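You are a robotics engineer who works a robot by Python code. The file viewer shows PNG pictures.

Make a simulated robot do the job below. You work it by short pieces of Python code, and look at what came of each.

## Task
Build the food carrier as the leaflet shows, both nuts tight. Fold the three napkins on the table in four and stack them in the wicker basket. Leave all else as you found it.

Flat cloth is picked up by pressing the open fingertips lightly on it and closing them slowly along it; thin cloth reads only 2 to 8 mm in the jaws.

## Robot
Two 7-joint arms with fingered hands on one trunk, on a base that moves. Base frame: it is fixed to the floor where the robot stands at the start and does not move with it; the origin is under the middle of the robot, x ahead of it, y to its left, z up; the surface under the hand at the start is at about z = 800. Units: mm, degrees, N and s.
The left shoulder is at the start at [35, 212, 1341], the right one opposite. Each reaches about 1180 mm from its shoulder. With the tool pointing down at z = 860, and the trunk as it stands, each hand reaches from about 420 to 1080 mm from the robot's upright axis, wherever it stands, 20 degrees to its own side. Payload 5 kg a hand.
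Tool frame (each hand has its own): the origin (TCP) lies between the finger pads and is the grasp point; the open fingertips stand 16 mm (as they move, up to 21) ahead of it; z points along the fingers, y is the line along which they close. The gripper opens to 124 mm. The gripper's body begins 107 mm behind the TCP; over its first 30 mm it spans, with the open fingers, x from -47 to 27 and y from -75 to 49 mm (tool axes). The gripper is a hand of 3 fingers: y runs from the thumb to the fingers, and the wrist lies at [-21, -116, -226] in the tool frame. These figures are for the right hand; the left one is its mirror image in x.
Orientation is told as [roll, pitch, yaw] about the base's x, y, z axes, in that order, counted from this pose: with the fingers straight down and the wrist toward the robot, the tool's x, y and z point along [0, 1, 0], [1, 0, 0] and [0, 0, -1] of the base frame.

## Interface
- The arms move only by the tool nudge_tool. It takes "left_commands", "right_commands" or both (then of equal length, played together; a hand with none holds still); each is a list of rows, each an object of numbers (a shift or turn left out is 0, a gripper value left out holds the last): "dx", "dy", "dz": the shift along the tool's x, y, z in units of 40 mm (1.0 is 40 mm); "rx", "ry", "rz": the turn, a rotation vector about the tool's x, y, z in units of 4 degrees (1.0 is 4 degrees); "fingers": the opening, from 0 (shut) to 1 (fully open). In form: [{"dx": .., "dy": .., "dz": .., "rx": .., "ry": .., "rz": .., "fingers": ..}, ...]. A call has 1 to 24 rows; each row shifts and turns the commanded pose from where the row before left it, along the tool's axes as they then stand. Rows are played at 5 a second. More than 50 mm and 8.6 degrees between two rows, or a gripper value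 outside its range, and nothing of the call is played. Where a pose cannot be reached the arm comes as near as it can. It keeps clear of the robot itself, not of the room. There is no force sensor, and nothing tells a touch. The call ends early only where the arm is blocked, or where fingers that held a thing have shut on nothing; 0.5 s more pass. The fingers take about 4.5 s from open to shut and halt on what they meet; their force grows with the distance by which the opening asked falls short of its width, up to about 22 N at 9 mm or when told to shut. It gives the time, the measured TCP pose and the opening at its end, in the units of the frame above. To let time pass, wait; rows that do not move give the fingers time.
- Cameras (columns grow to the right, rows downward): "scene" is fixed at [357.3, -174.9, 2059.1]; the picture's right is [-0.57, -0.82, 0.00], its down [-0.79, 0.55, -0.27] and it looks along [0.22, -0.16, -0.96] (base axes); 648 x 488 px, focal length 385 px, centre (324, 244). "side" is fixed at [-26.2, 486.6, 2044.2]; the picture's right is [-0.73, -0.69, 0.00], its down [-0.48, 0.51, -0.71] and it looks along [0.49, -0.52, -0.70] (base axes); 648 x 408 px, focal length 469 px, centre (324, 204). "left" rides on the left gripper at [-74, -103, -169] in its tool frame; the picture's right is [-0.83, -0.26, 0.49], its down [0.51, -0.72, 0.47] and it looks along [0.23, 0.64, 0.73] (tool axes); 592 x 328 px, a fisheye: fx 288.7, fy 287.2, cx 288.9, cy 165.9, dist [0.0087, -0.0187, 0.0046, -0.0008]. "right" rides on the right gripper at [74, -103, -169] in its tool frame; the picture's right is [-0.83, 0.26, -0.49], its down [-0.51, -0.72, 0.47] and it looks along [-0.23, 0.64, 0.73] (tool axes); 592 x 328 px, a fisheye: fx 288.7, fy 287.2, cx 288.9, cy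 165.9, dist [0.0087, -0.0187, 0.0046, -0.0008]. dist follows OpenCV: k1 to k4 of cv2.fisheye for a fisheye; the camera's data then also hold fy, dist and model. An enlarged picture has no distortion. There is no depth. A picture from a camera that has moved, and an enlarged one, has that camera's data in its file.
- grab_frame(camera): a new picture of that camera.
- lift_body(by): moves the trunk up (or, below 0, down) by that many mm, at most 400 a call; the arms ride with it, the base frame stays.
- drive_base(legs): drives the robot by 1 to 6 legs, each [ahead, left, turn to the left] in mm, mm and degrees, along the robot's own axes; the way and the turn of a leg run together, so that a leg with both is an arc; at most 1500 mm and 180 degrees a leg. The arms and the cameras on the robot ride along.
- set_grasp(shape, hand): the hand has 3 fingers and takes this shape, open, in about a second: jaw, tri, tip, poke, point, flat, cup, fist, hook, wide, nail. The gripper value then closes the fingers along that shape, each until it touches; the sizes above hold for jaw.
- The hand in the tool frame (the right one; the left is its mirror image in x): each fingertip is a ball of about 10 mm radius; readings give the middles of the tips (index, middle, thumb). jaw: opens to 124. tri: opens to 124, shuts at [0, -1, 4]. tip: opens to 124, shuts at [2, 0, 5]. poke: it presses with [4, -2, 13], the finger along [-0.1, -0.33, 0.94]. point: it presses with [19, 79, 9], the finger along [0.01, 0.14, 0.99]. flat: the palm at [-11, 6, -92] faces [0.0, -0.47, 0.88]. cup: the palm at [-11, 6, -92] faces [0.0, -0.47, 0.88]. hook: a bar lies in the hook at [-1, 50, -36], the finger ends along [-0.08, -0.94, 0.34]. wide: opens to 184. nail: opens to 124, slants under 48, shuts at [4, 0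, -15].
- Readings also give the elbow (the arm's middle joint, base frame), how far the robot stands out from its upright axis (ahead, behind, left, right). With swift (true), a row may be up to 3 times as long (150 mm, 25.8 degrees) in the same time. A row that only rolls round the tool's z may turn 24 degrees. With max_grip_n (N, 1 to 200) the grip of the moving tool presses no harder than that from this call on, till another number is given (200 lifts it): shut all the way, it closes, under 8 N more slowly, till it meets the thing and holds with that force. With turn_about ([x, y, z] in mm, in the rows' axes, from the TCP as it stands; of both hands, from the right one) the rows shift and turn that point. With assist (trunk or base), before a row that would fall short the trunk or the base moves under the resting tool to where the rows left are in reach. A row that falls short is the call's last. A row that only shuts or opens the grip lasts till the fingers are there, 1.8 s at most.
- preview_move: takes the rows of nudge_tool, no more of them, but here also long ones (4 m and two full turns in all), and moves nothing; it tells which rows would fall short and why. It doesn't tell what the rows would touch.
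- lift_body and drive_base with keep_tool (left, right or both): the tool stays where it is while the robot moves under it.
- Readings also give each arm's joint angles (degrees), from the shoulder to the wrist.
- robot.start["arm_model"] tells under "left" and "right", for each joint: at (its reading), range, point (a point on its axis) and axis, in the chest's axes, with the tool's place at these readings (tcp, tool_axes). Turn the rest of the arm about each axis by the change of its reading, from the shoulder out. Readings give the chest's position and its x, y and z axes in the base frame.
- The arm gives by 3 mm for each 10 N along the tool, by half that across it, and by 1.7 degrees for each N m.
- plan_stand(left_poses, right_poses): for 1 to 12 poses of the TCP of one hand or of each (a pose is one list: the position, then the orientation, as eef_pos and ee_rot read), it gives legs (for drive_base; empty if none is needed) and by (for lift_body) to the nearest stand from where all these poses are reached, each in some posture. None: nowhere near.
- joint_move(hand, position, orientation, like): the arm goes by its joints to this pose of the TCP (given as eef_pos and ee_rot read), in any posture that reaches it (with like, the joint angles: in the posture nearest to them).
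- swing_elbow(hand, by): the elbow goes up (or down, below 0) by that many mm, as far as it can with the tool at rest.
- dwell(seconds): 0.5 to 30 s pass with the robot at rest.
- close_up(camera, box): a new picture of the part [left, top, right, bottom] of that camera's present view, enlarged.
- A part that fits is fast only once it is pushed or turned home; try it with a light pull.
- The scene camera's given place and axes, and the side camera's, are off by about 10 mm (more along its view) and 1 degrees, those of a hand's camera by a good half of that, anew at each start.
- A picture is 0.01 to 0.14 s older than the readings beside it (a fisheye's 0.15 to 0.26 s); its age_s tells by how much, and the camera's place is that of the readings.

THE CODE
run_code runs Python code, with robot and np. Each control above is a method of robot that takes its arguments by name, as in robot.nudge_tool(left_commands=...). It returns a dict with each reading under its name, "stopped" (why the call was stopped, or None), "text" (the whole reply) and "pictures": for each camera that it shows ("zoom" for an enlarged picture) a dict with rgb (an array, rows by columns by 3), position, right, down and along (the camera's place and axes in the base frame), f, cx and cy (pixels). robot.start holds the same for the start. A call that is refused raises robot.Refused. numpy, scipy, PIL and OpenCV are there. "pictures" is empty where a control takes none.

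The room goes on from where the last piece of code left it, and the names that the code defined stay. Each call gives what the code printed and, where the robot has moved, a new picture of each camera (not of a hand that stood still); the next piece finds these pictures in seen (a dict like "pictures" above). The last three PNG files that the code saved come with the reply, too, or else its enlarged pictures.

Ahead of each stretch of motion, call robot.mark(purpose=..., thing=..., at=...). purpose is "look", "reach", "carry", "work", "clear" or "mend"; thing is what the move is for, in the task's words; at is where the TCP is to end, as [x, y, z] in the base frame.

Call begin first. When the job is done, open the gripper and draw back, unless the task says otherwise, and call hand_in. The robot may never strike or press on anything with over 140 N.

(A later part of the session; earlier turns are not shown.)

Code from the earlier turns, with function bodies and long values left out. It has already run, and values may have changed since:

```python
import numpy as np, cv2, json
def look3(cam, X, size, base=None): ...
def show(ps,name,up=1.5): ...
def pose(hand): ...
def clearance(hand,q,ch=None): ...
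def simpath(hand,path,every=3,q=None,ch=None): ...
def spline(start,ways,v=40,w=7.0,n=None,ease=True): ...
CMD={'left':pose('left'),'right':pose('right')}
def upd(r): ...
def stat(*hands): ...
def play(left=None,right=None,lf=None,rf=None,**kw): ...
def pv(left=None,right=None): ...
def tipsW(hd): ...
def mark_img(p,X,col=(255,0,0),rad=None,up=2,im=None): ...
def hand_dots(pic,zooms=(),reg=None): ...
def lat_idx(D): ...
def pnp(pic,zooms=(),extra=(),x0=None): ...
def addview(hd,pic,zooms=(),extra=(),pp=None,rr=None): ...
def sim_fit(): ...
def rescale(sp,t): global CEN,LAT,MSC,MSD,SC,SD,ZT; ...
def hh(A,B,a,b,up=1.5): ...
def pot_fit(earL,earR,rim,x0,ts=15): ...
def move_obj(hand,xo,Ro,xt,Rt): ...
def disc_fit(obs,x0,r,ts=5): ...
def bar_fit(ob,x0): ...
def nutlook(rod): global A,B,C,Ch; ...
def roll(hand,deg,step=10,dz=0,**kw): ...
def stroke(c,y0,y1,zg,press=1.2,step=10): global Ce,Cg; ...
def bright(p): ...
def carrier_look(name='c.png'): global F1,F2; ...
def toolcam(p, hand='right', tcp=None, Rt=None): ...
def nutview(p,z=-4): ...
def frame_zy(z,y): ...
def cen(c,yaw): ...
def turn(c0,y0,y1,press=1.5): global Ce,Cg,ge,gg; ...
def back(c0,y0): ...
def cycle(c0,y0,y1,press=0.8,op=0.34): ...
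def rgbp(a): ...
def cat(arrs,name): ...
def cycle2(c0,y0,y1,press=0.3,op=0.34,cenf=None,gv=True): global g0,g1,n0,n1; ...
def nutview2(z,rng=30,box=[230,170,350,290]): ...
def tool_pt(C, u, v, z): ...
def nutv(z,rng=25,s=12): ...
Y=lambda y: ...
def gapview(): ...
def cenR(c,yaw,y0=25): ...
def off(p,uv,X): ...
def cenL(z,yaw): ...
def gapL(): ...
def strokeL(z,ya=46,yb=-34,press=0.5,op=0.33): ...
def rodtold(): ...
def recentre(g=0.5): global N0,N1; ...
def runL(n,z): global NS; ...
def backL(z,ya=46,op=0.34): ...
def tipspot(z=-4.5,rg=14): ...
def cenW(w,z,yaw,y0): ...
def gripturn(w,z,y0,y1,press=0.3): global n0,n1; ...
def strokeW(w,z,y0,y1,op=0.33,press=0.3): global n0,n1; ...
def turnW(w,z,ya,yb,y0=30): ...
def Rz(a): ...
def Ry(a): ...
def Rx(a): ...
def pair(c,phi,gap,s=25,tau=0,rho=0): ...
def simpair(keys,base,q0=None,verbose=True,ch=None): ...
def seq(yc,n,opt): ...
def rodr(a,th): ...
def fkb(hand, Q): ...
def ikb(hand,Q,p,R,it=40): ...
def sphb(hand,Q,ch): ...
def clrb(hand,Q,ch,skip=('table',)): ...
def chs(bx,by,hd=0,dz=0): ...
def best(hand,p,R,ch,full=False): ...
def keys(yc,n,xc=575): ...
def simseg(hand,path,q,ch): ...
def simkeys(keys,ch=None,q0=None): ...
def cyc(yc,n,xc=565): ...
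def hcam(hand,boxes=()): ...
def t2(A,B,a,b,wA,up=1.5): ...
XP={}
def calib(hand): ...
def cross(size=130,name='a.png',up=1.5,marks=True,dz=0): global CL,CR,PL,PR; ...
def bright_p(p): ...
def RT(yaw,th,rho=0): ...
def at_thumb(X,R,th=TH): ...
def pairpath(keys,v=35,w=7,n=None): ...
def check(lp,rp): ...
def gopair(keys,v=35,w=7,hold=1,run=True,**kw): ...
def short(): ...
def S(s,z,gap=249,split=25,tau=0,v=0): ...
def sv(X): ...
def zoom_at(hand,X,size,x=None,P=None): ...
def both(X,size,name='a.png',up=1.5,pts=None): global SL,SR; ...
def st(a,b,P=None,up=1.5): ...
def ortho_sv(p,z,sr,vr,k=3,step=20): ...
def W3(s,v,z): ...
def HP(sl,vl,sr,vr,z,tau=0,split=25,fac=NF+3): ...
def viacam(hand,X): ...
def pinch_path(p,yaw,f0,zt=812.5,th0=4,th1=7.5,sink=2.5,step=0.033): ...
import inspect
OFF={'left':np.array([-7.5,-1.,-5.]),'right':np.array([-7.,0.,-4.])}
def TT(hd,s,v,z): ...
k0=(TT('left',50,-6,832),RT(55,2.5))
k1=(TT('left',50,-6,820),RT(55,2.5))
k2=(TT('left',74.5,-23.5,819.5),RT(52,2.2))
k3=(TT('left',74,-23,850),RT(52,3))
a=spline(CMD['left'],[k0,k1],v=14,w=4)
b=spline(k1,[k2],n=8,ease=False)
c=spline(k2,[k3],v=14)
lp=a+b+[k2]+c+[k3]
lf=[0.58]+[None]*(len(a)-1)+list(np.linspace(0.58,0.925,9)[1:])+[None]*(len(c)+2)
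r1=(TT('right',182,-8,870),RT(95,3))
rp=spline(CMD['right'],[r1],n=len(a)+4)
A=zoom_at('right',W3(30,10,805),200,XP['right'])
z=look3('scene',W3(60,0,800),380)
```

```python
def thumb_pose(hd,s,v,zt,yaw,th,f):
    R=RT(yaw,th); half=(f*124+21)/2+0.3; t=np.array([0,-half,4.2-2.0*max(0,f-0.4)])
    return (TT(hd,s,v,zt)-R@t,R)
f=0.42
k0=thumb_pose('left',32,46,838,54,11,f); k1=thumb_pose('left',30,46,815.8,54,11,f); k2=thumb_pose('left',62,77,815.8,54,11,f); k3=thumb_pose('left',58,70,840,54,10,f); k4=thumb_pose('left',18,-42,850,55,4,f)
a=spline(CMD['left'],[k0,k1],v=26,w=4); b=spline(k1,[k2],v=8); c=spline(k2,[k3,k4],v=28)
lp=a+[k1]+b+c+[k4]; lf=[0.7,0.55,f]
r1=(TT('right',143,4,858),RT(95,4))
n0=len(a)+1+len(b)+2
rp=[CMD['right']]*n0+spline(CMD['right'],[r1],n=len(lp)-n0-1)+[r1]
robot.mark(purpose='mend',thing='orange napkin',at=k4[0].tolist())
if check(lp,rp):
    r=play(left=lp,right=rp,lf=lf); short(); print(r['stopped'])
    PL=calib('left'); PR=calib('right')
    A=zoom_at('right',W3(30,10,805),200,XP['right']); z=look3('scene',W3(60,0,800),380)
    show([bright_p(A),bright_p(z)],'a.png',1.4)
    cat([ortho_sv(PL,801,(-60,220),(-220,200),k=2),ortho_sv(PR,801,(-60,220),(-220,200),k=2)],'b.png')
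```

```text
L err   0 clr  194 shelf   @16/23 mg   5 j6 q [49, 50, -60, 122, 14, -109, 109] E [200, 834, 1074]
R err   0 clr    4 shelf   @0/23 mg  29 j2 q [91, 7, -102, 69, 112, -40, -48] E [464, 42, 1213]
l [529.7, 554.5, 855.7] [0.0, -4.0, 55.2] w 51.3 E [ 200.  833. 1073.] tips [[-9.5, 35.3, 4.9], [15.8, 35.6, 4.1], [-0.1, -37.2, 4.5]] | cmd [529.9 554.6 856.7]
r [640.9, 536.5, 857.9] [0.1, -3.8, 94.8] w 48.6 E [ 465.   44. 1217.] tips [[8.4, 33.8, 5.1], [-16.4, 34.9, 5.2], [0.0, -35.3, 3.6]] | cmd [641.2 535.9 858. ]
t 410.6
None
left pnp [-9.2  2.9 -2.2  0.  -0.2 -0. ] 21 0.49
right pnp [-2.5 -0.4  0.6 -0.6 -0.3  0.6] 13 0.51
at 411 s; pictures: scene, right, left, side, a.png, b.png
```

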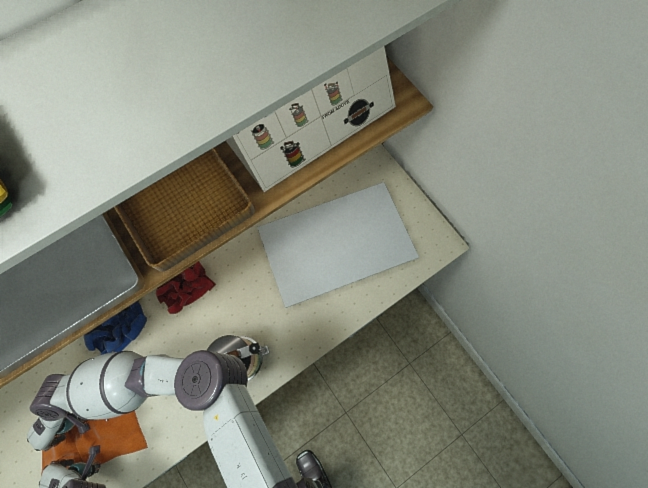

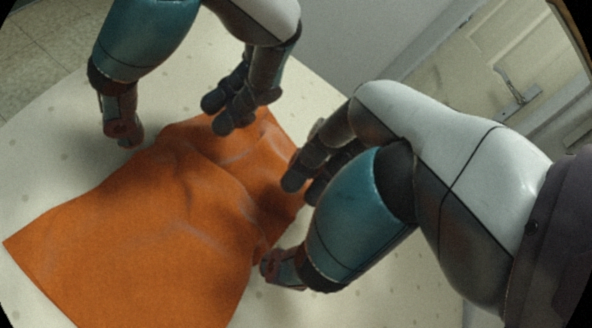

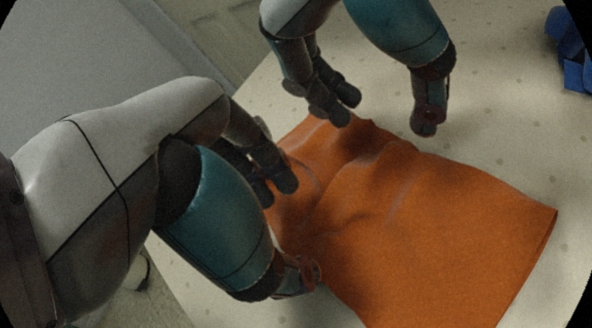

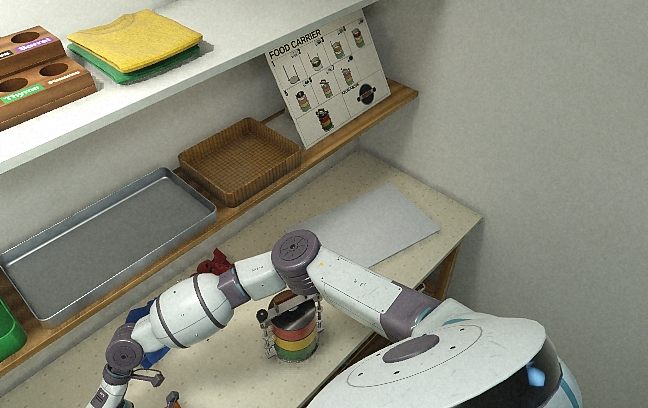

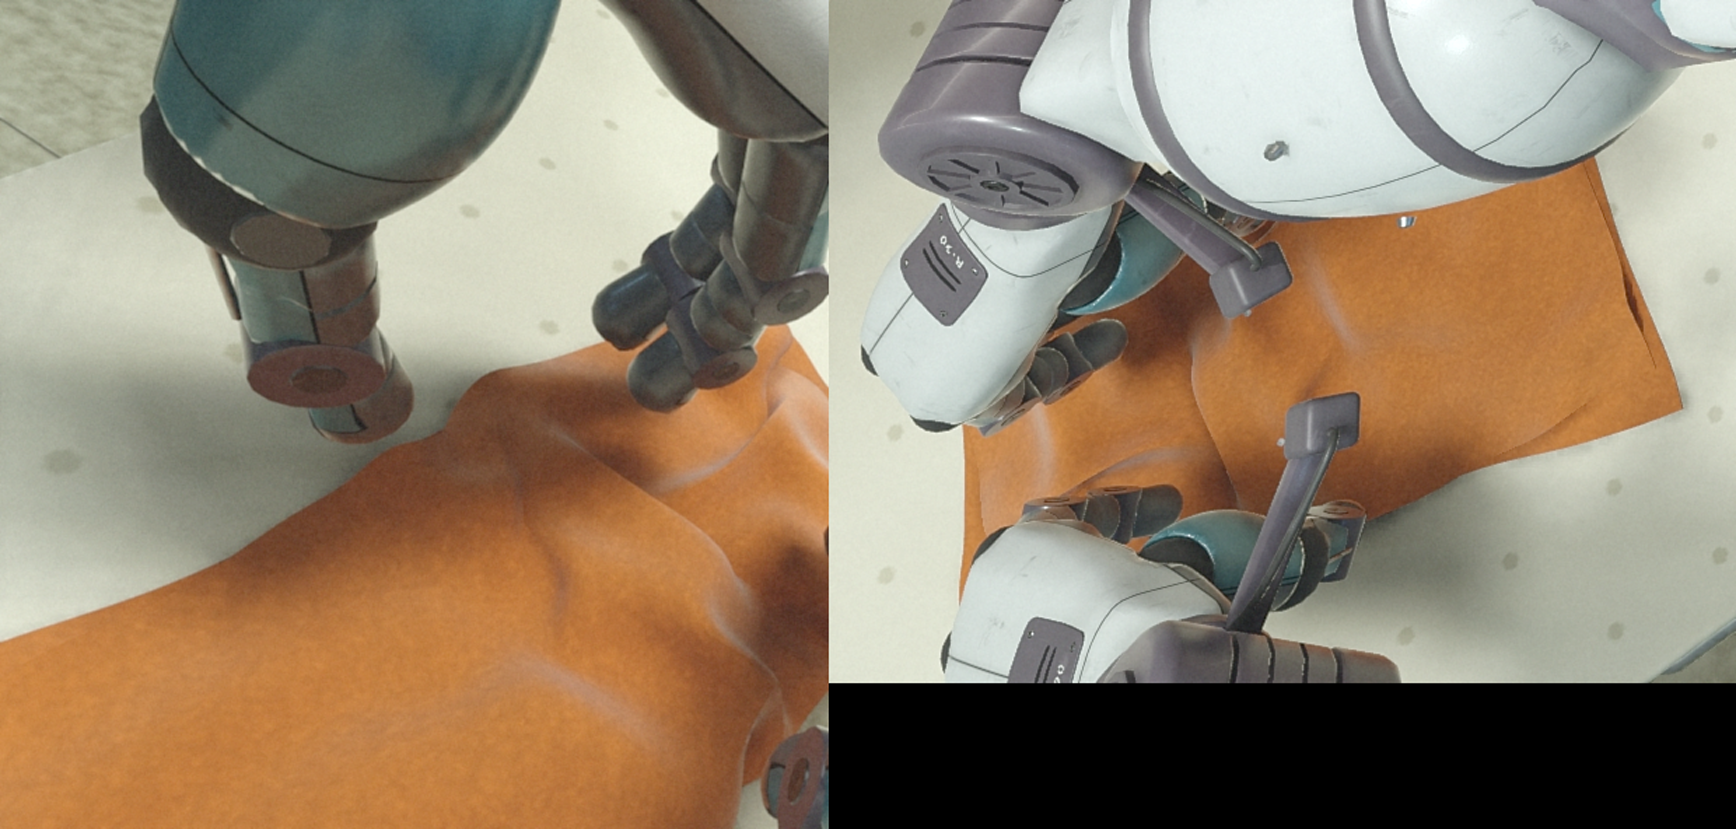

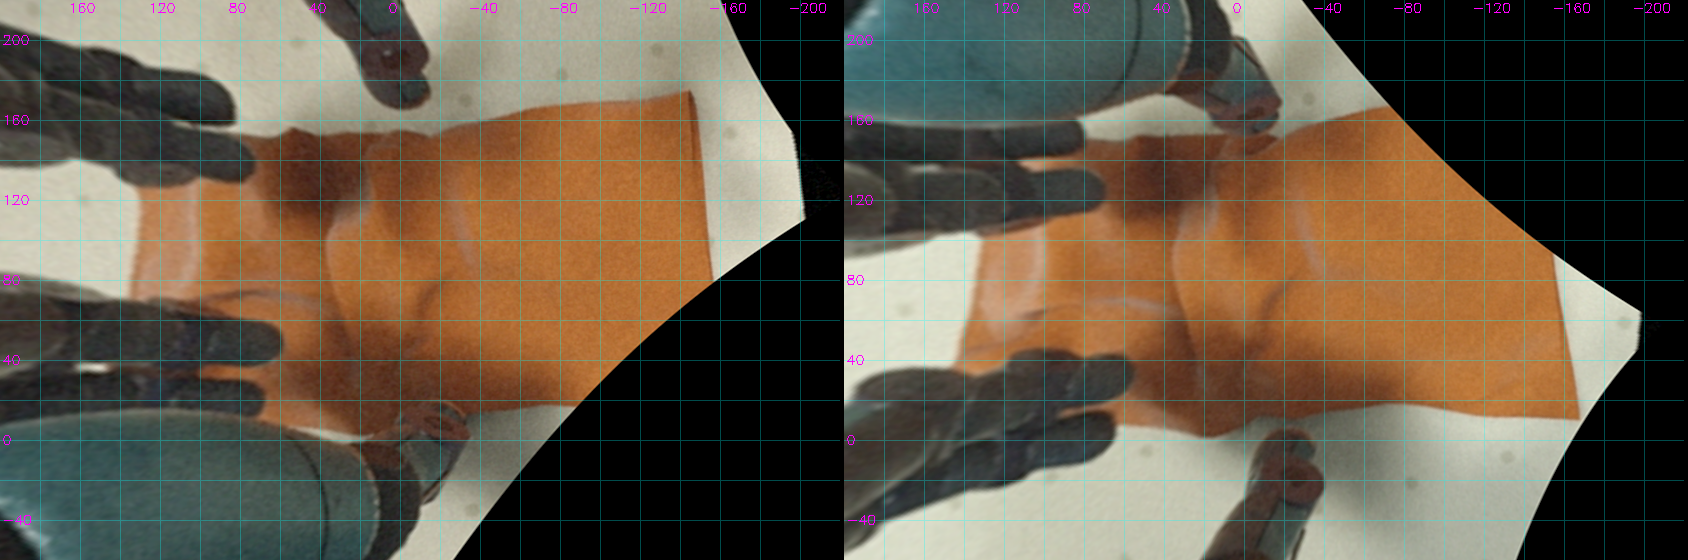

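```python
k0=(TT('right',116,1,836),RT(95,1)); k1=(TT('right',115,1,819.3),RT(95,0.7)); k2=(TT('right',147,1,819.3),RT(95,0.7))
a=spline(CMD['right'],[k0,k1],v=16); b=spline(k1,[k2],v=7)
rp=a+[k1]+b+[k2,k2]
l0=thumb_pose('left',-6,-44,850,55,4,0.42); l1=thumb_pose('left',20,-44,842,55,4,0.42)
lp=spline(CMD['left'],[l0],n=3)+[l0]*(len(a)+1-3)+spline(l0,[l1],n=len(b)+1)+[l1]
robot.mark(purpose='work',thing='orange napkin',at=k2[0].tolist())
if check(lp,rp):
    r=play(left=lp,right=rp); short(); print(r['stopped'])
    PL=calib('left'); PR=calib('right')
    A=zoom_at('right',W3(30,-10,805),170,XP['right']); B=zoom_at('left',W3(140,0,805),170,XP['left'])
    show([bright_p(A),bright_p(B)],'a.png',1.4)
    cat([ortho_sv(PL,801,(-60,220),(-220,200),k=2),ortho_sv(PR,801,(-60,220),(-220,200),k=2)],'b.png')
```

```text
L err   0 clr  227 shelf   @12/14 mg   5 j6 q [49, 49, -60, 121, 14, -109, 109] E [200, 830, 1070]
R err   0 clr   37 shelf   @0/14 mg  27 j2 q [90, 5, -104, 65, 112, -40, -49] E [462, 62, 1203]
l [531.2, 552.3, 848.7] [0.1, -4.0, 55.2] w 51.3 E [ 201.  830. 1070.] tips [[-9.5, 35.3, 4.9], [15.8, 35.6, 4.1], [-0.1, -37.2, 4.5]] | cmd [531.3 552.2 848.7]
r [642.5, 534.2, 820.9] [0.1, -0.6, 94.7] w 48.3 E [ 461.   63. 1202.] tips [[8.4, 33.8, 5.1], [-16.4, 34.9, 5.2], [-0.9, -35.0, 4.2]] | cmd [644.2 531.9 819.3]
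t 413.7
None
left pnp [-8.   1.5 -3.2  0.3 -0.  -0. ] 15 0.37
right pnp [-3.  -0.2  0.3 -0.6 -0.2  0.6] 14 0.53
at 414 s; pictures: scene, right, left, side, a.png, b.png
```

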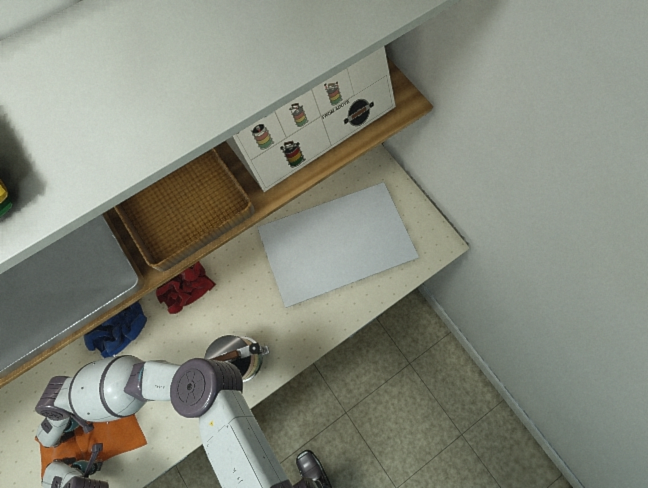

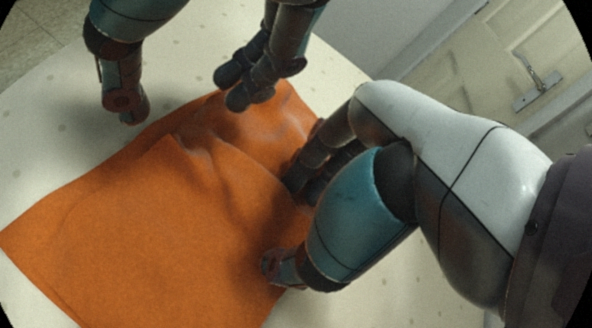

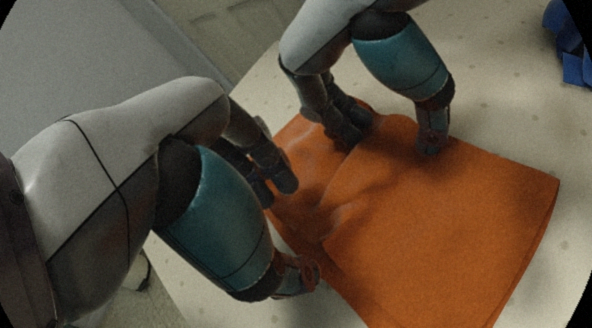

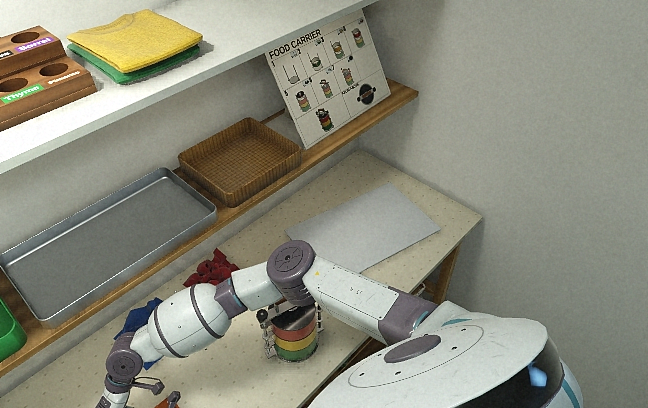

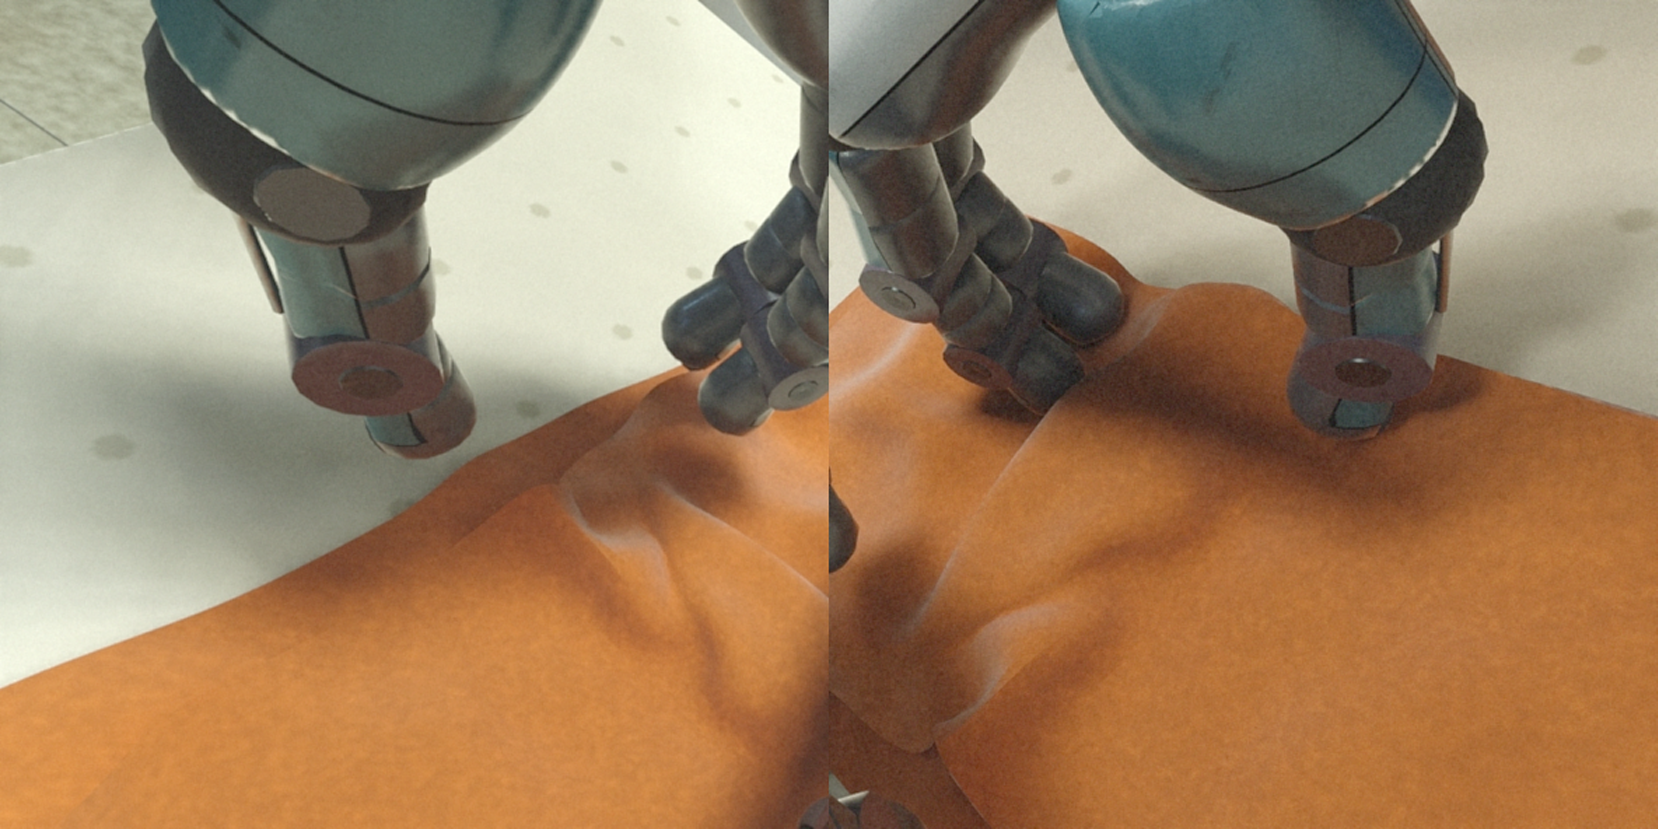

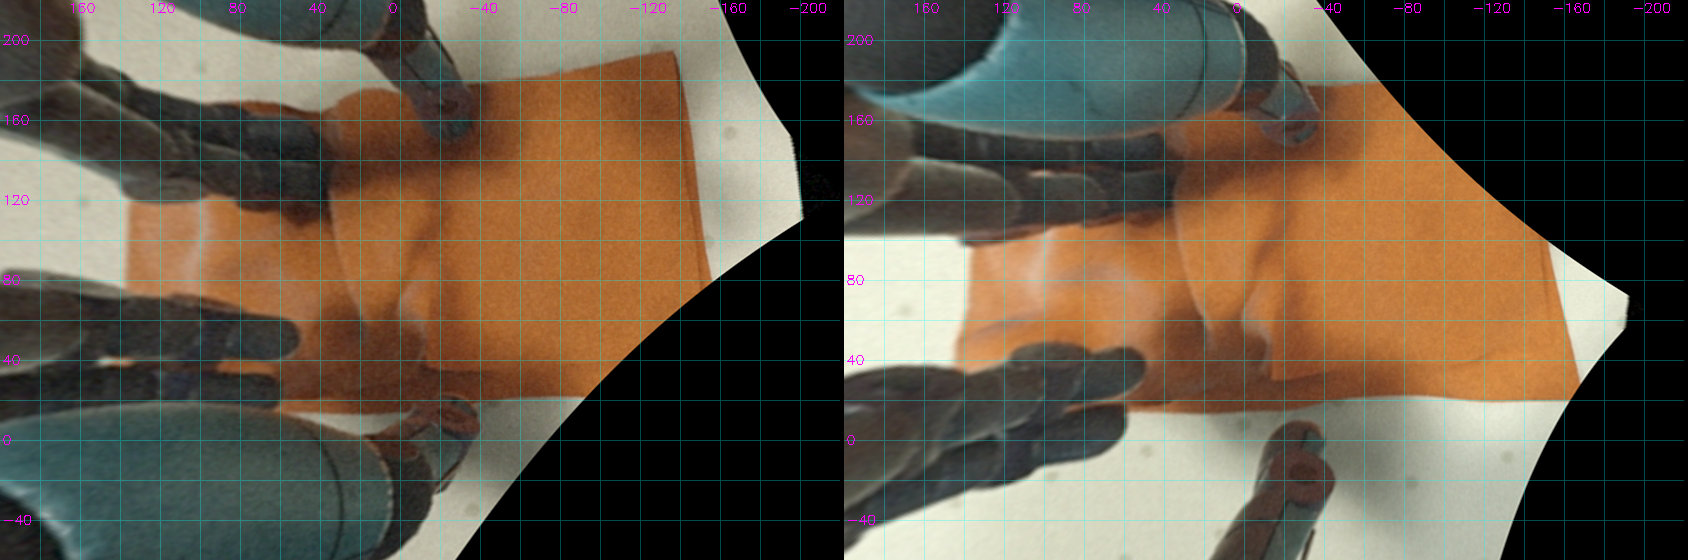

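```python
def enh(p,lo=1,hi=99):
    q=dict(p); im=cv2.bilateralFilter(p['rgb'],7,18,5).astype(np.float32); g=im.mean(2); 
    bl=cv2.GaussianBlur(g,(0,0),18); k=np.clip(1+3.0*(g-bl)/(bl+10),0.3,2)*(110/(bl+20))**0.6
    q['rgb']=np.clip(im*k[...,None],0,255).astype(np.uint8); return q
A=zoom_at('right',W3(28,-15,803),130,XP['right']); B=zoom_at('left',W3(28,-15,803),130,XP['left'])
show([enh(A),enh(B)],'a.png',1.4)
cat([ortho_sv(enh(A),802,(0,80),(-90,60),k=6,step=10),ortho_sv(enh(B),802,(0,80),(-90,60),k=6,step=10)],'b.png')
print([sv(t+OFF['left']) for t in tipsW('left')],[sv(t+OFF['right']) for t in tipsW('right')])
```

```text
[array([ 53.3,  20.6, 841.3]), array([ 29.6,  29.4, 842.1]), array([ 19.9, -44.3, 836.6])] [array([125.4,  31.8, 812.2]), array([148.4,  41.2, 812. ]), array([157.3, -29.9, 812.3])]
at 414 s; pictures: a.png, b.png
```

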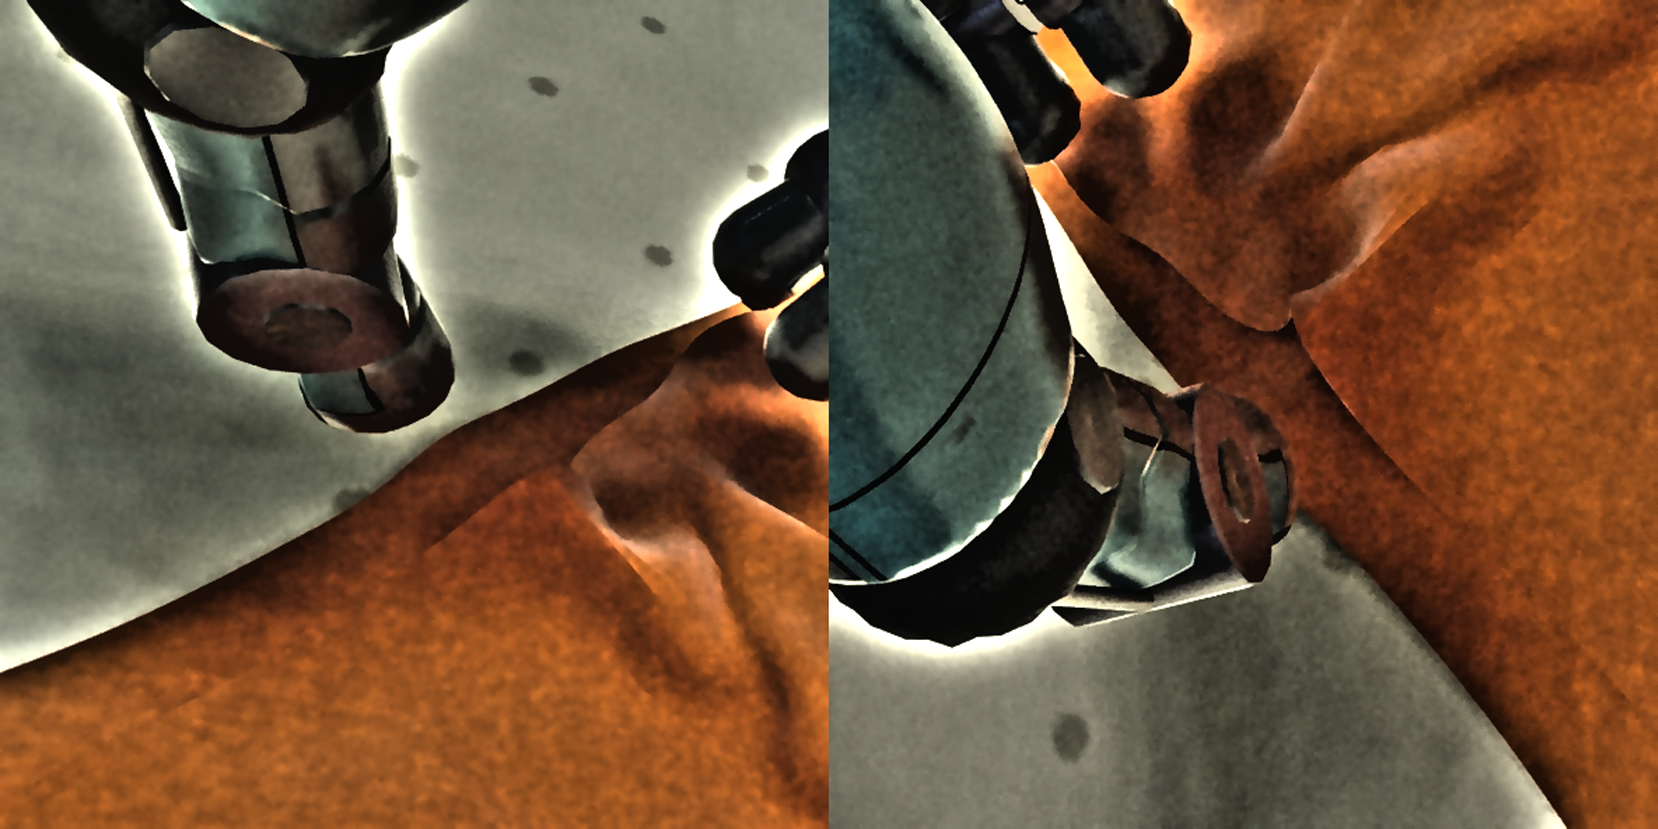

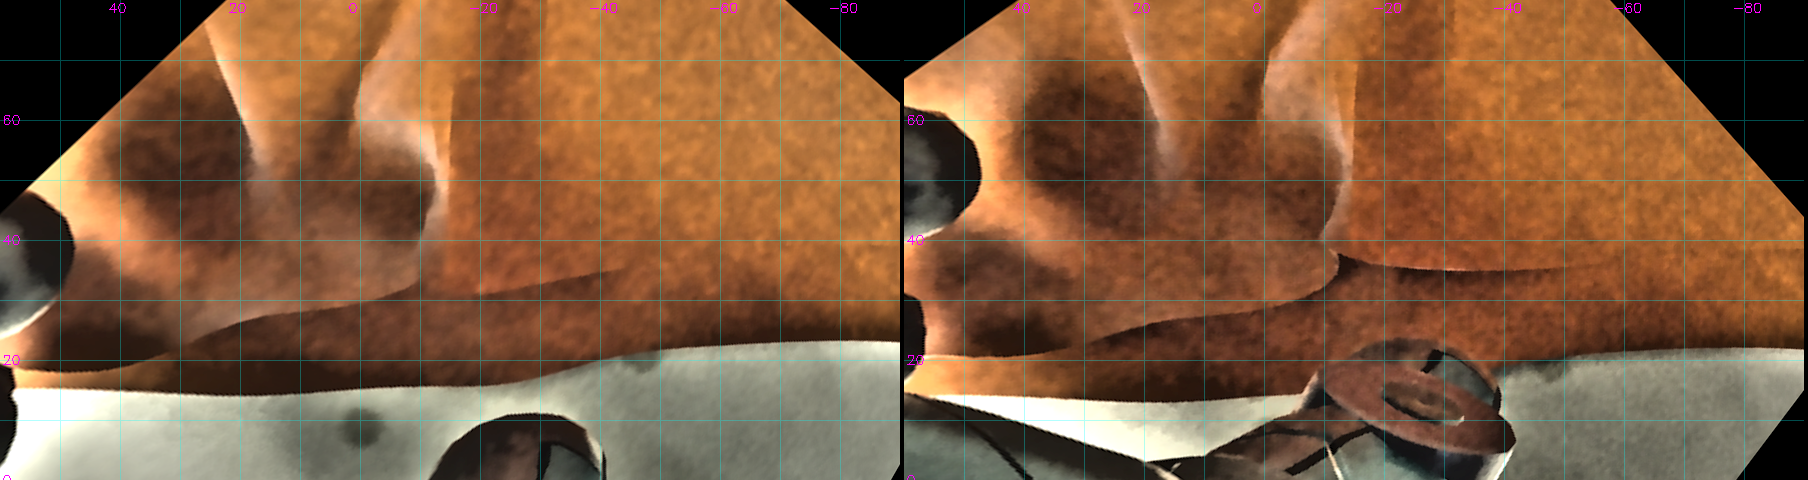

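```python
def tipsT(hd,f):
    hf=(f*124+20.5)/2; sg=1 if hd=='left' else -1
    return np.array([[-8.5*sg,hf-0.5,4.8],[16*sg,hf,4.8],[0,-hf-0.7,4.3]])
def solve_pose(hd,xy,yaw,rho,f,zt,zf,fi=1):
    T=tipsT(hd,f)
    from scipy.optimize import brentq
    th=brentq(lambda th:(RT(yaw,th,rho)@(T[fi]-T[2]))[2]-(zf-zt),-30,40); R=RT(yaw,th,rho)
    return (np.r_[xy[:2],zt-(R@T[2])[2]],R),th
def pose2(hd,thumb,fing,zt,zf,rho,f,fi=1):
    # true sv of thumb and of one finger (direction only) -> told pose
    T=tipsT(hd,f); a=TT(hd,*thumb,0); b=TT(hd,*fing,0); want=np.degrees(np.arctan2(*(b-a)[[1,0]])); yaw=want
    for _ in range(4):
        (p,R),th=solve_pose(hd,a,yaw,rho,f,zt,zf,fi); d=R@(T[fi]-T[2]); yaw+=want-np.degrees(np.arctan2(d[1],d[0]))
    (p,R),th=solve_pose(hd,a,yaw,rho,f,zt,zf,fi); p[:2]=a[:2]-(R@T[2])[:2]
    return (p,R),yaw,th
f=0.40
kL,yw,th=pose2('left',(27.5,-45),(20,23),812.8+14,813.6+14,-12,f); print(kL[0],yw,th)
camL=kL[0]+kL[1]@[-74,-103,-169]; camRr=pose('right')[0]+pose('right')[1]@[74,-103,-169]; print(sv(camL),sv(camRr))
lp=spline(CMD['left'],[kL],v=20,w=5)
robot.mark(purpose='reach',thing='orange napkin',at=kL[0].tolist())
ok=check(lp,None)
```

```text
[529.31 552.77 833.32] 68.92600630601858 3.7313720540270165
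[  62.3 -124.6 1006.9] [ 117.4 -118.9  988.9]
L err   0 clr  227 shelf   @0/5 mg   6 j6 q [43, 48, -57, 121, 8, -108, 125] E [174, 825, 1048]
at 414 s; pictures: scene, side
```

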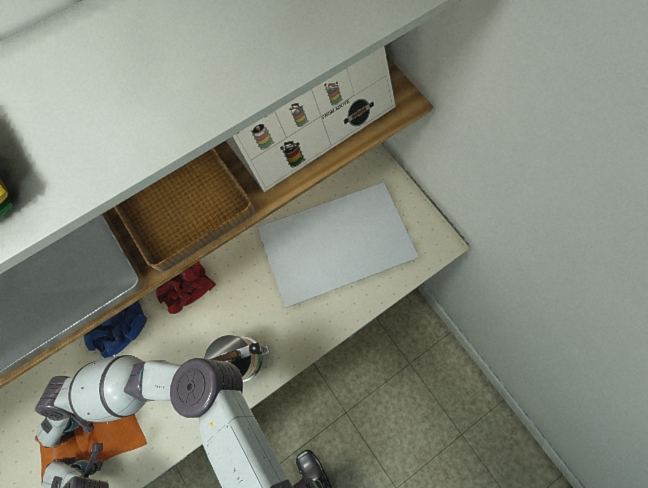

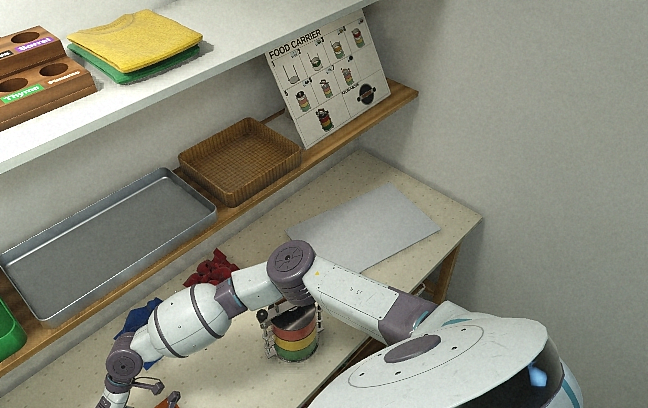

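```python
r=play(left=lp+[kL],lf=0.395); short(); print(r['stopped'])
PL=calib('left'); PR=calib('right')
A=zoom_at('right',W3(28,-10,808),130,XP['right']); B=zoom_at('left',W3(28,-10,808),130,XP['left'])
T=tipsW('left')+OFF['left']; T0=T.copy(); T0[:,2]=802
show([mark_img(bright_p(A),T0,(0,255,0),im=mark_img(bright_p(A),T,rad=10,up=1.5),up=1.5),mark_img(bright_p(B),T0,(0,255,0),im=mark_img(bright_p(B),T,rad=10,up=1.5),up=1.5)],'a.png',1)
print([sv(t) for t in T])
```

```text
l [528.5, 552.3, 833.9] [-12.0, -3.5, 69.1] w 50.3 E [ 173.  824. 1046.] tips [[-9.0, 34.0, 5.2], [16.3, 34.6, 4.2], [-0.1, -34.6, 2.8]] | cmd [529.3 552.8 833.3]
r [642.8, 534.5, 820.5] [0.1, -0.7, 94.8] w 50.0 E [ 461.   63. 1201.] tips [[8.4, 33.8, 5.1], [-16.4, 34.9, 5.2], [-0.2, -35.7, 2.4]] | cmd [644.2 531.9 819.3]
t 415.0
None
left pnp [-9.5 -0.4 -3.7  0.9  0.3 -0.9] 18 0.34
right pnp [-3.1 -0.2  0.2 -0.5 -0.2  0.6] 12 0.43
[array([ 43. ,  22.6, 827.8]), array([ 18.3,  26. , 823.5]), array([ 26.8, -44.6, 824.1])]
at 415 s; pictures: scene, left, side, a.png
```

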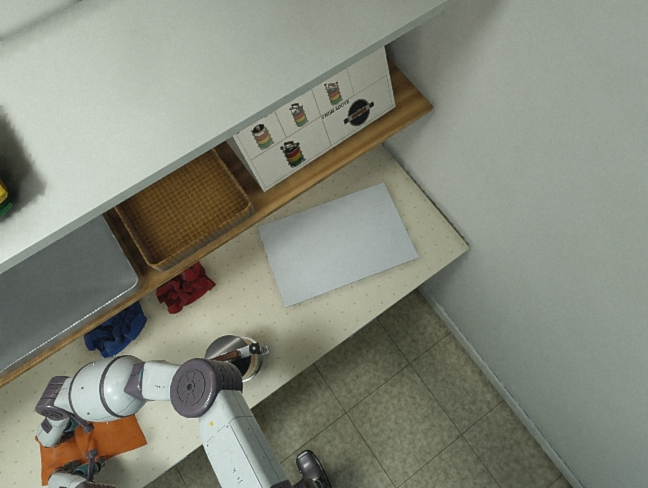

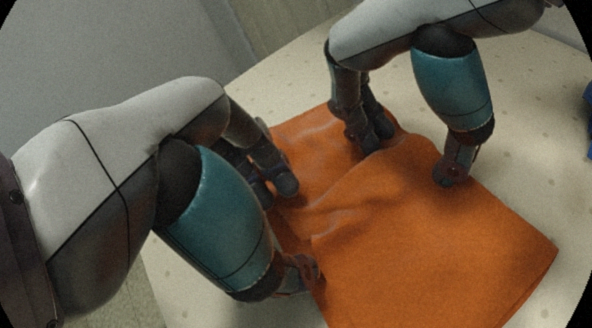

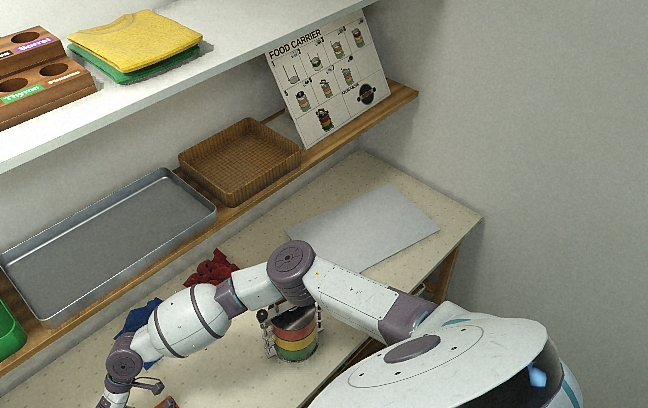

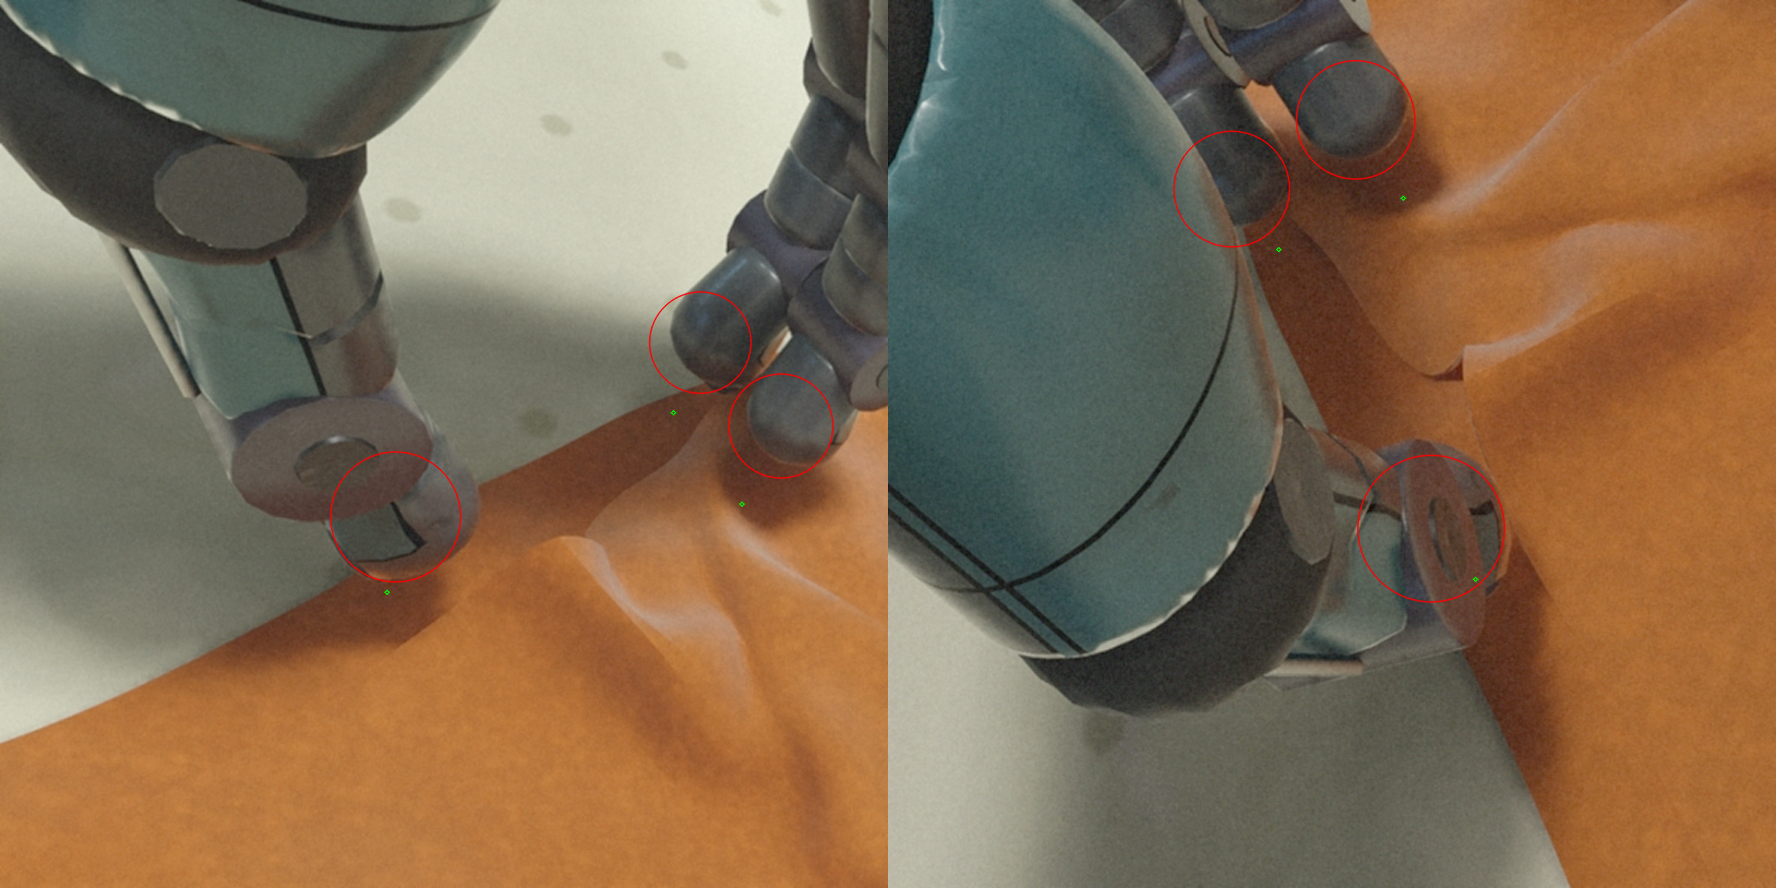

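```python
def pinch2(hd,xy,yaw,rho,f0,zt=812.8,zf=813.6,sink=1.8,fi=1,pre=(7,2,0),n=None,shift=(0,0)):
    xy=np.array(xy[:2],float)
    path=[solve_pose(hd,xy,yaw,rho,f0,zt+d,zf+d,fi)[0] for d in pre]; f=[None]*len(pre)
    n=n or int(np.ceil((f0-0.17)/0.033))
    for k in range(1,n+1):
        s=k/n; fk_=f0+(0.17-f0)*s
        path.append(solve_pose(hd,xy+s*np.array(shift),yaw,rho,fk_,zt-sink*s,zf-sink*s,fi)[0]); f.append(fk_)
    path.append(path[-1]); f.append(0.0)
    return path,f
lp,lf=pinch2('left',kL[0]+[0.8,-0.3,0],yw,-12,0.40,812.3,813.0,2.0,n=7)
rp,rf=pinch2('right',CMD['right'][0],95,0,0.40,813.0,814.0,2.0,pre=(1,0.5,0),n=7)
robot.mark(purpose='reach',thing='orange napkin',at=lp[-1][0].tolist())
if check(lp,rp):
    r=play(left=lp+[lp[-1]],right=rp+[rp[-1]],lf=lf,rf=rf); short(); print(r['stopped'])
    cross(150,marks=False)
```

```text
L err   0 clr  235 shelf   @0/11 mg   7 j6 q [42, 47, -59, 119, 4, -108, 125] E [173, 818, 1039]
R err   0 clr   47 shelf   @0/11 mg  27 j2 q [88, 5, -103, 64, 111, -40, -51] E [458, 58, 1193]
l [529.8, 552.5, 817.5] [-12.1, -6.0, 69.0] w 9.2 E [ 175.  819. 1040.] tips [[-7.6, 15.0, 4.3], [15.8, 14.4, 2.9], [0.1, -10.3, 2.7]] | cmd [530.1 552.5 816.8]
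r [643.6, 533.5, 818.2] [0.1, -2.3, 94.7] w 10.2 E [ 458.   58. 1193.] tips [[7.7, 9.8, 3.0], [-15.2, 11.5, 2.9], [1.8, -8.1, 1.5]] | cmd [644.2 531.9 816.1]
t 418.4
None
left pnp [-9.1  0.3 -4.   0.2 -0.   0. ] 22 0.53
right pnp [-3.9 -0.1 -0.1 -0.5 -0.3  0.5] 12 0.28
at 420 s; pictures: scene, right, left, side, a.png
```

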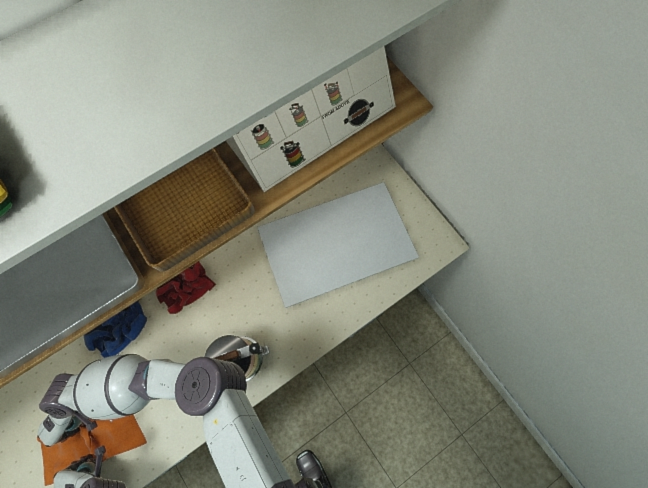

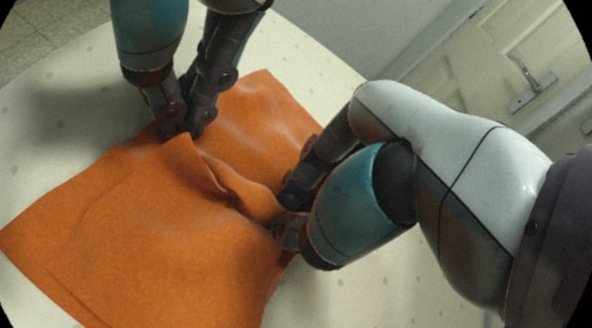

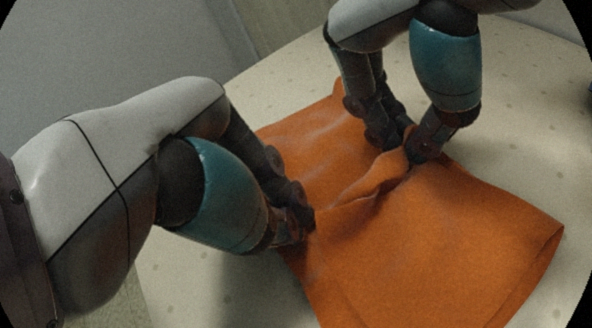

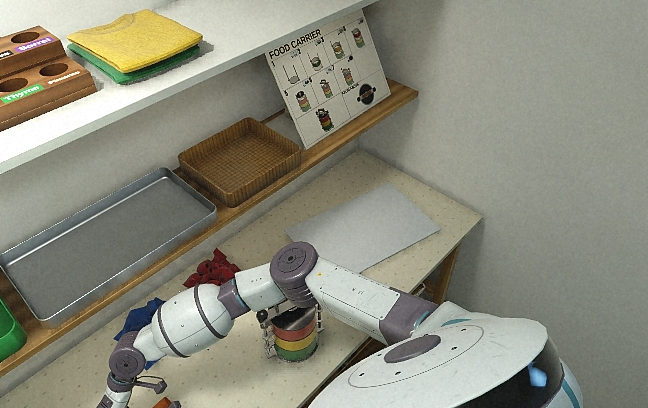

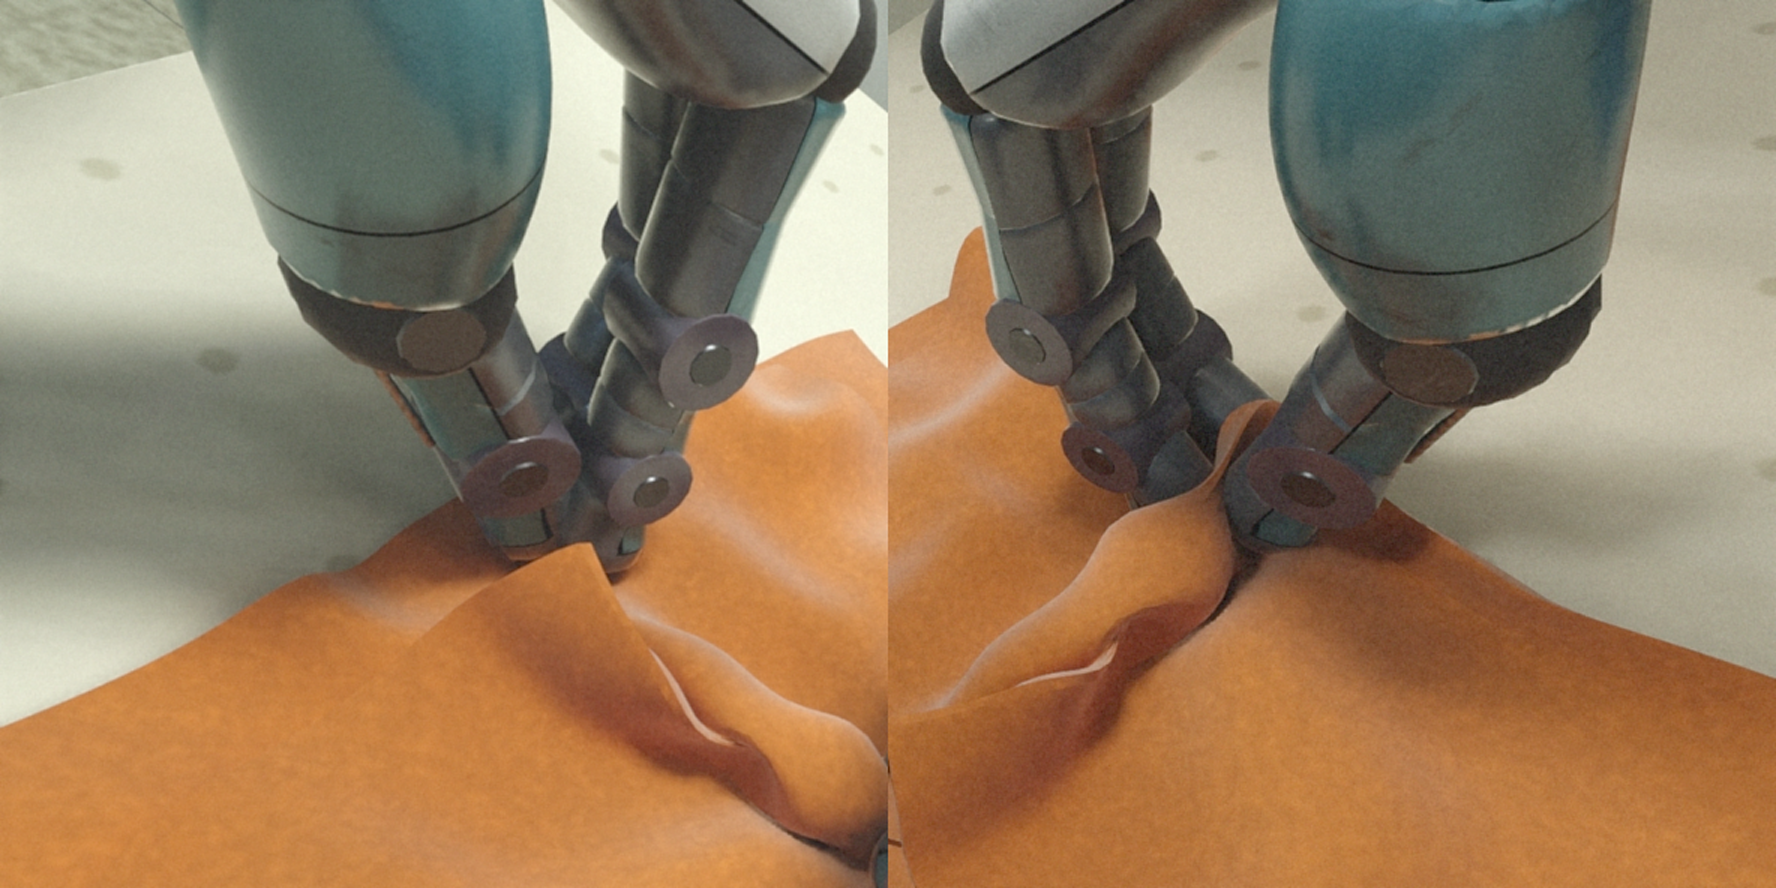

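```python
r=upd(robot.dwell(seconds=0.5)); short()
A=zoom_at('right',pose('left')[0]+[-5,0,-8],75,XP['right']); B=zoom_at('left',pose('left')[0]+[-5,0,-8],110,XP['left'])
show([bright_p(A),bright_p(B)],'a.png',1.5)
PL=calib('left'); PR=calib('right')
cat([ortho_sv(PL,801,(-60,220),(-220,200),k=2),ortho_sv(PR,801,(-60,220),(-220,200),k=2)],'b.png')
```

```text
l [529.8, 552.4, 818.6] [-12.1, -6.0, 69.0] w 0.0 E [ 175.  819. 1040.] tips [[-9.8, 3.5, 6.2], [16.4, 5.3, 4.1], [3.8, -1.4, 2.6]] | cmd [530.1 552.5 816.8]
r [643.1, 533.6, 818.8] [0.0, -2.3, 94.8] w 6.5 E [ 458.   57. 1193.] tips [[8.4, 9.6, 4.1], [-15.5, 11.0, 3.7], [1.8, -8.1, 1.5]] | cmd [644.2 531.9 816.1]
t 420.5
left pnp [-8.8  1.  -3.5  0.3 -0.   0. ] 22 0.37
right pnp [-3.6 -0.1 -0.  -0.5 -0.3  0.6] 13 0.35
at 420 s; pictures: scene, side, a.png, b.png
```

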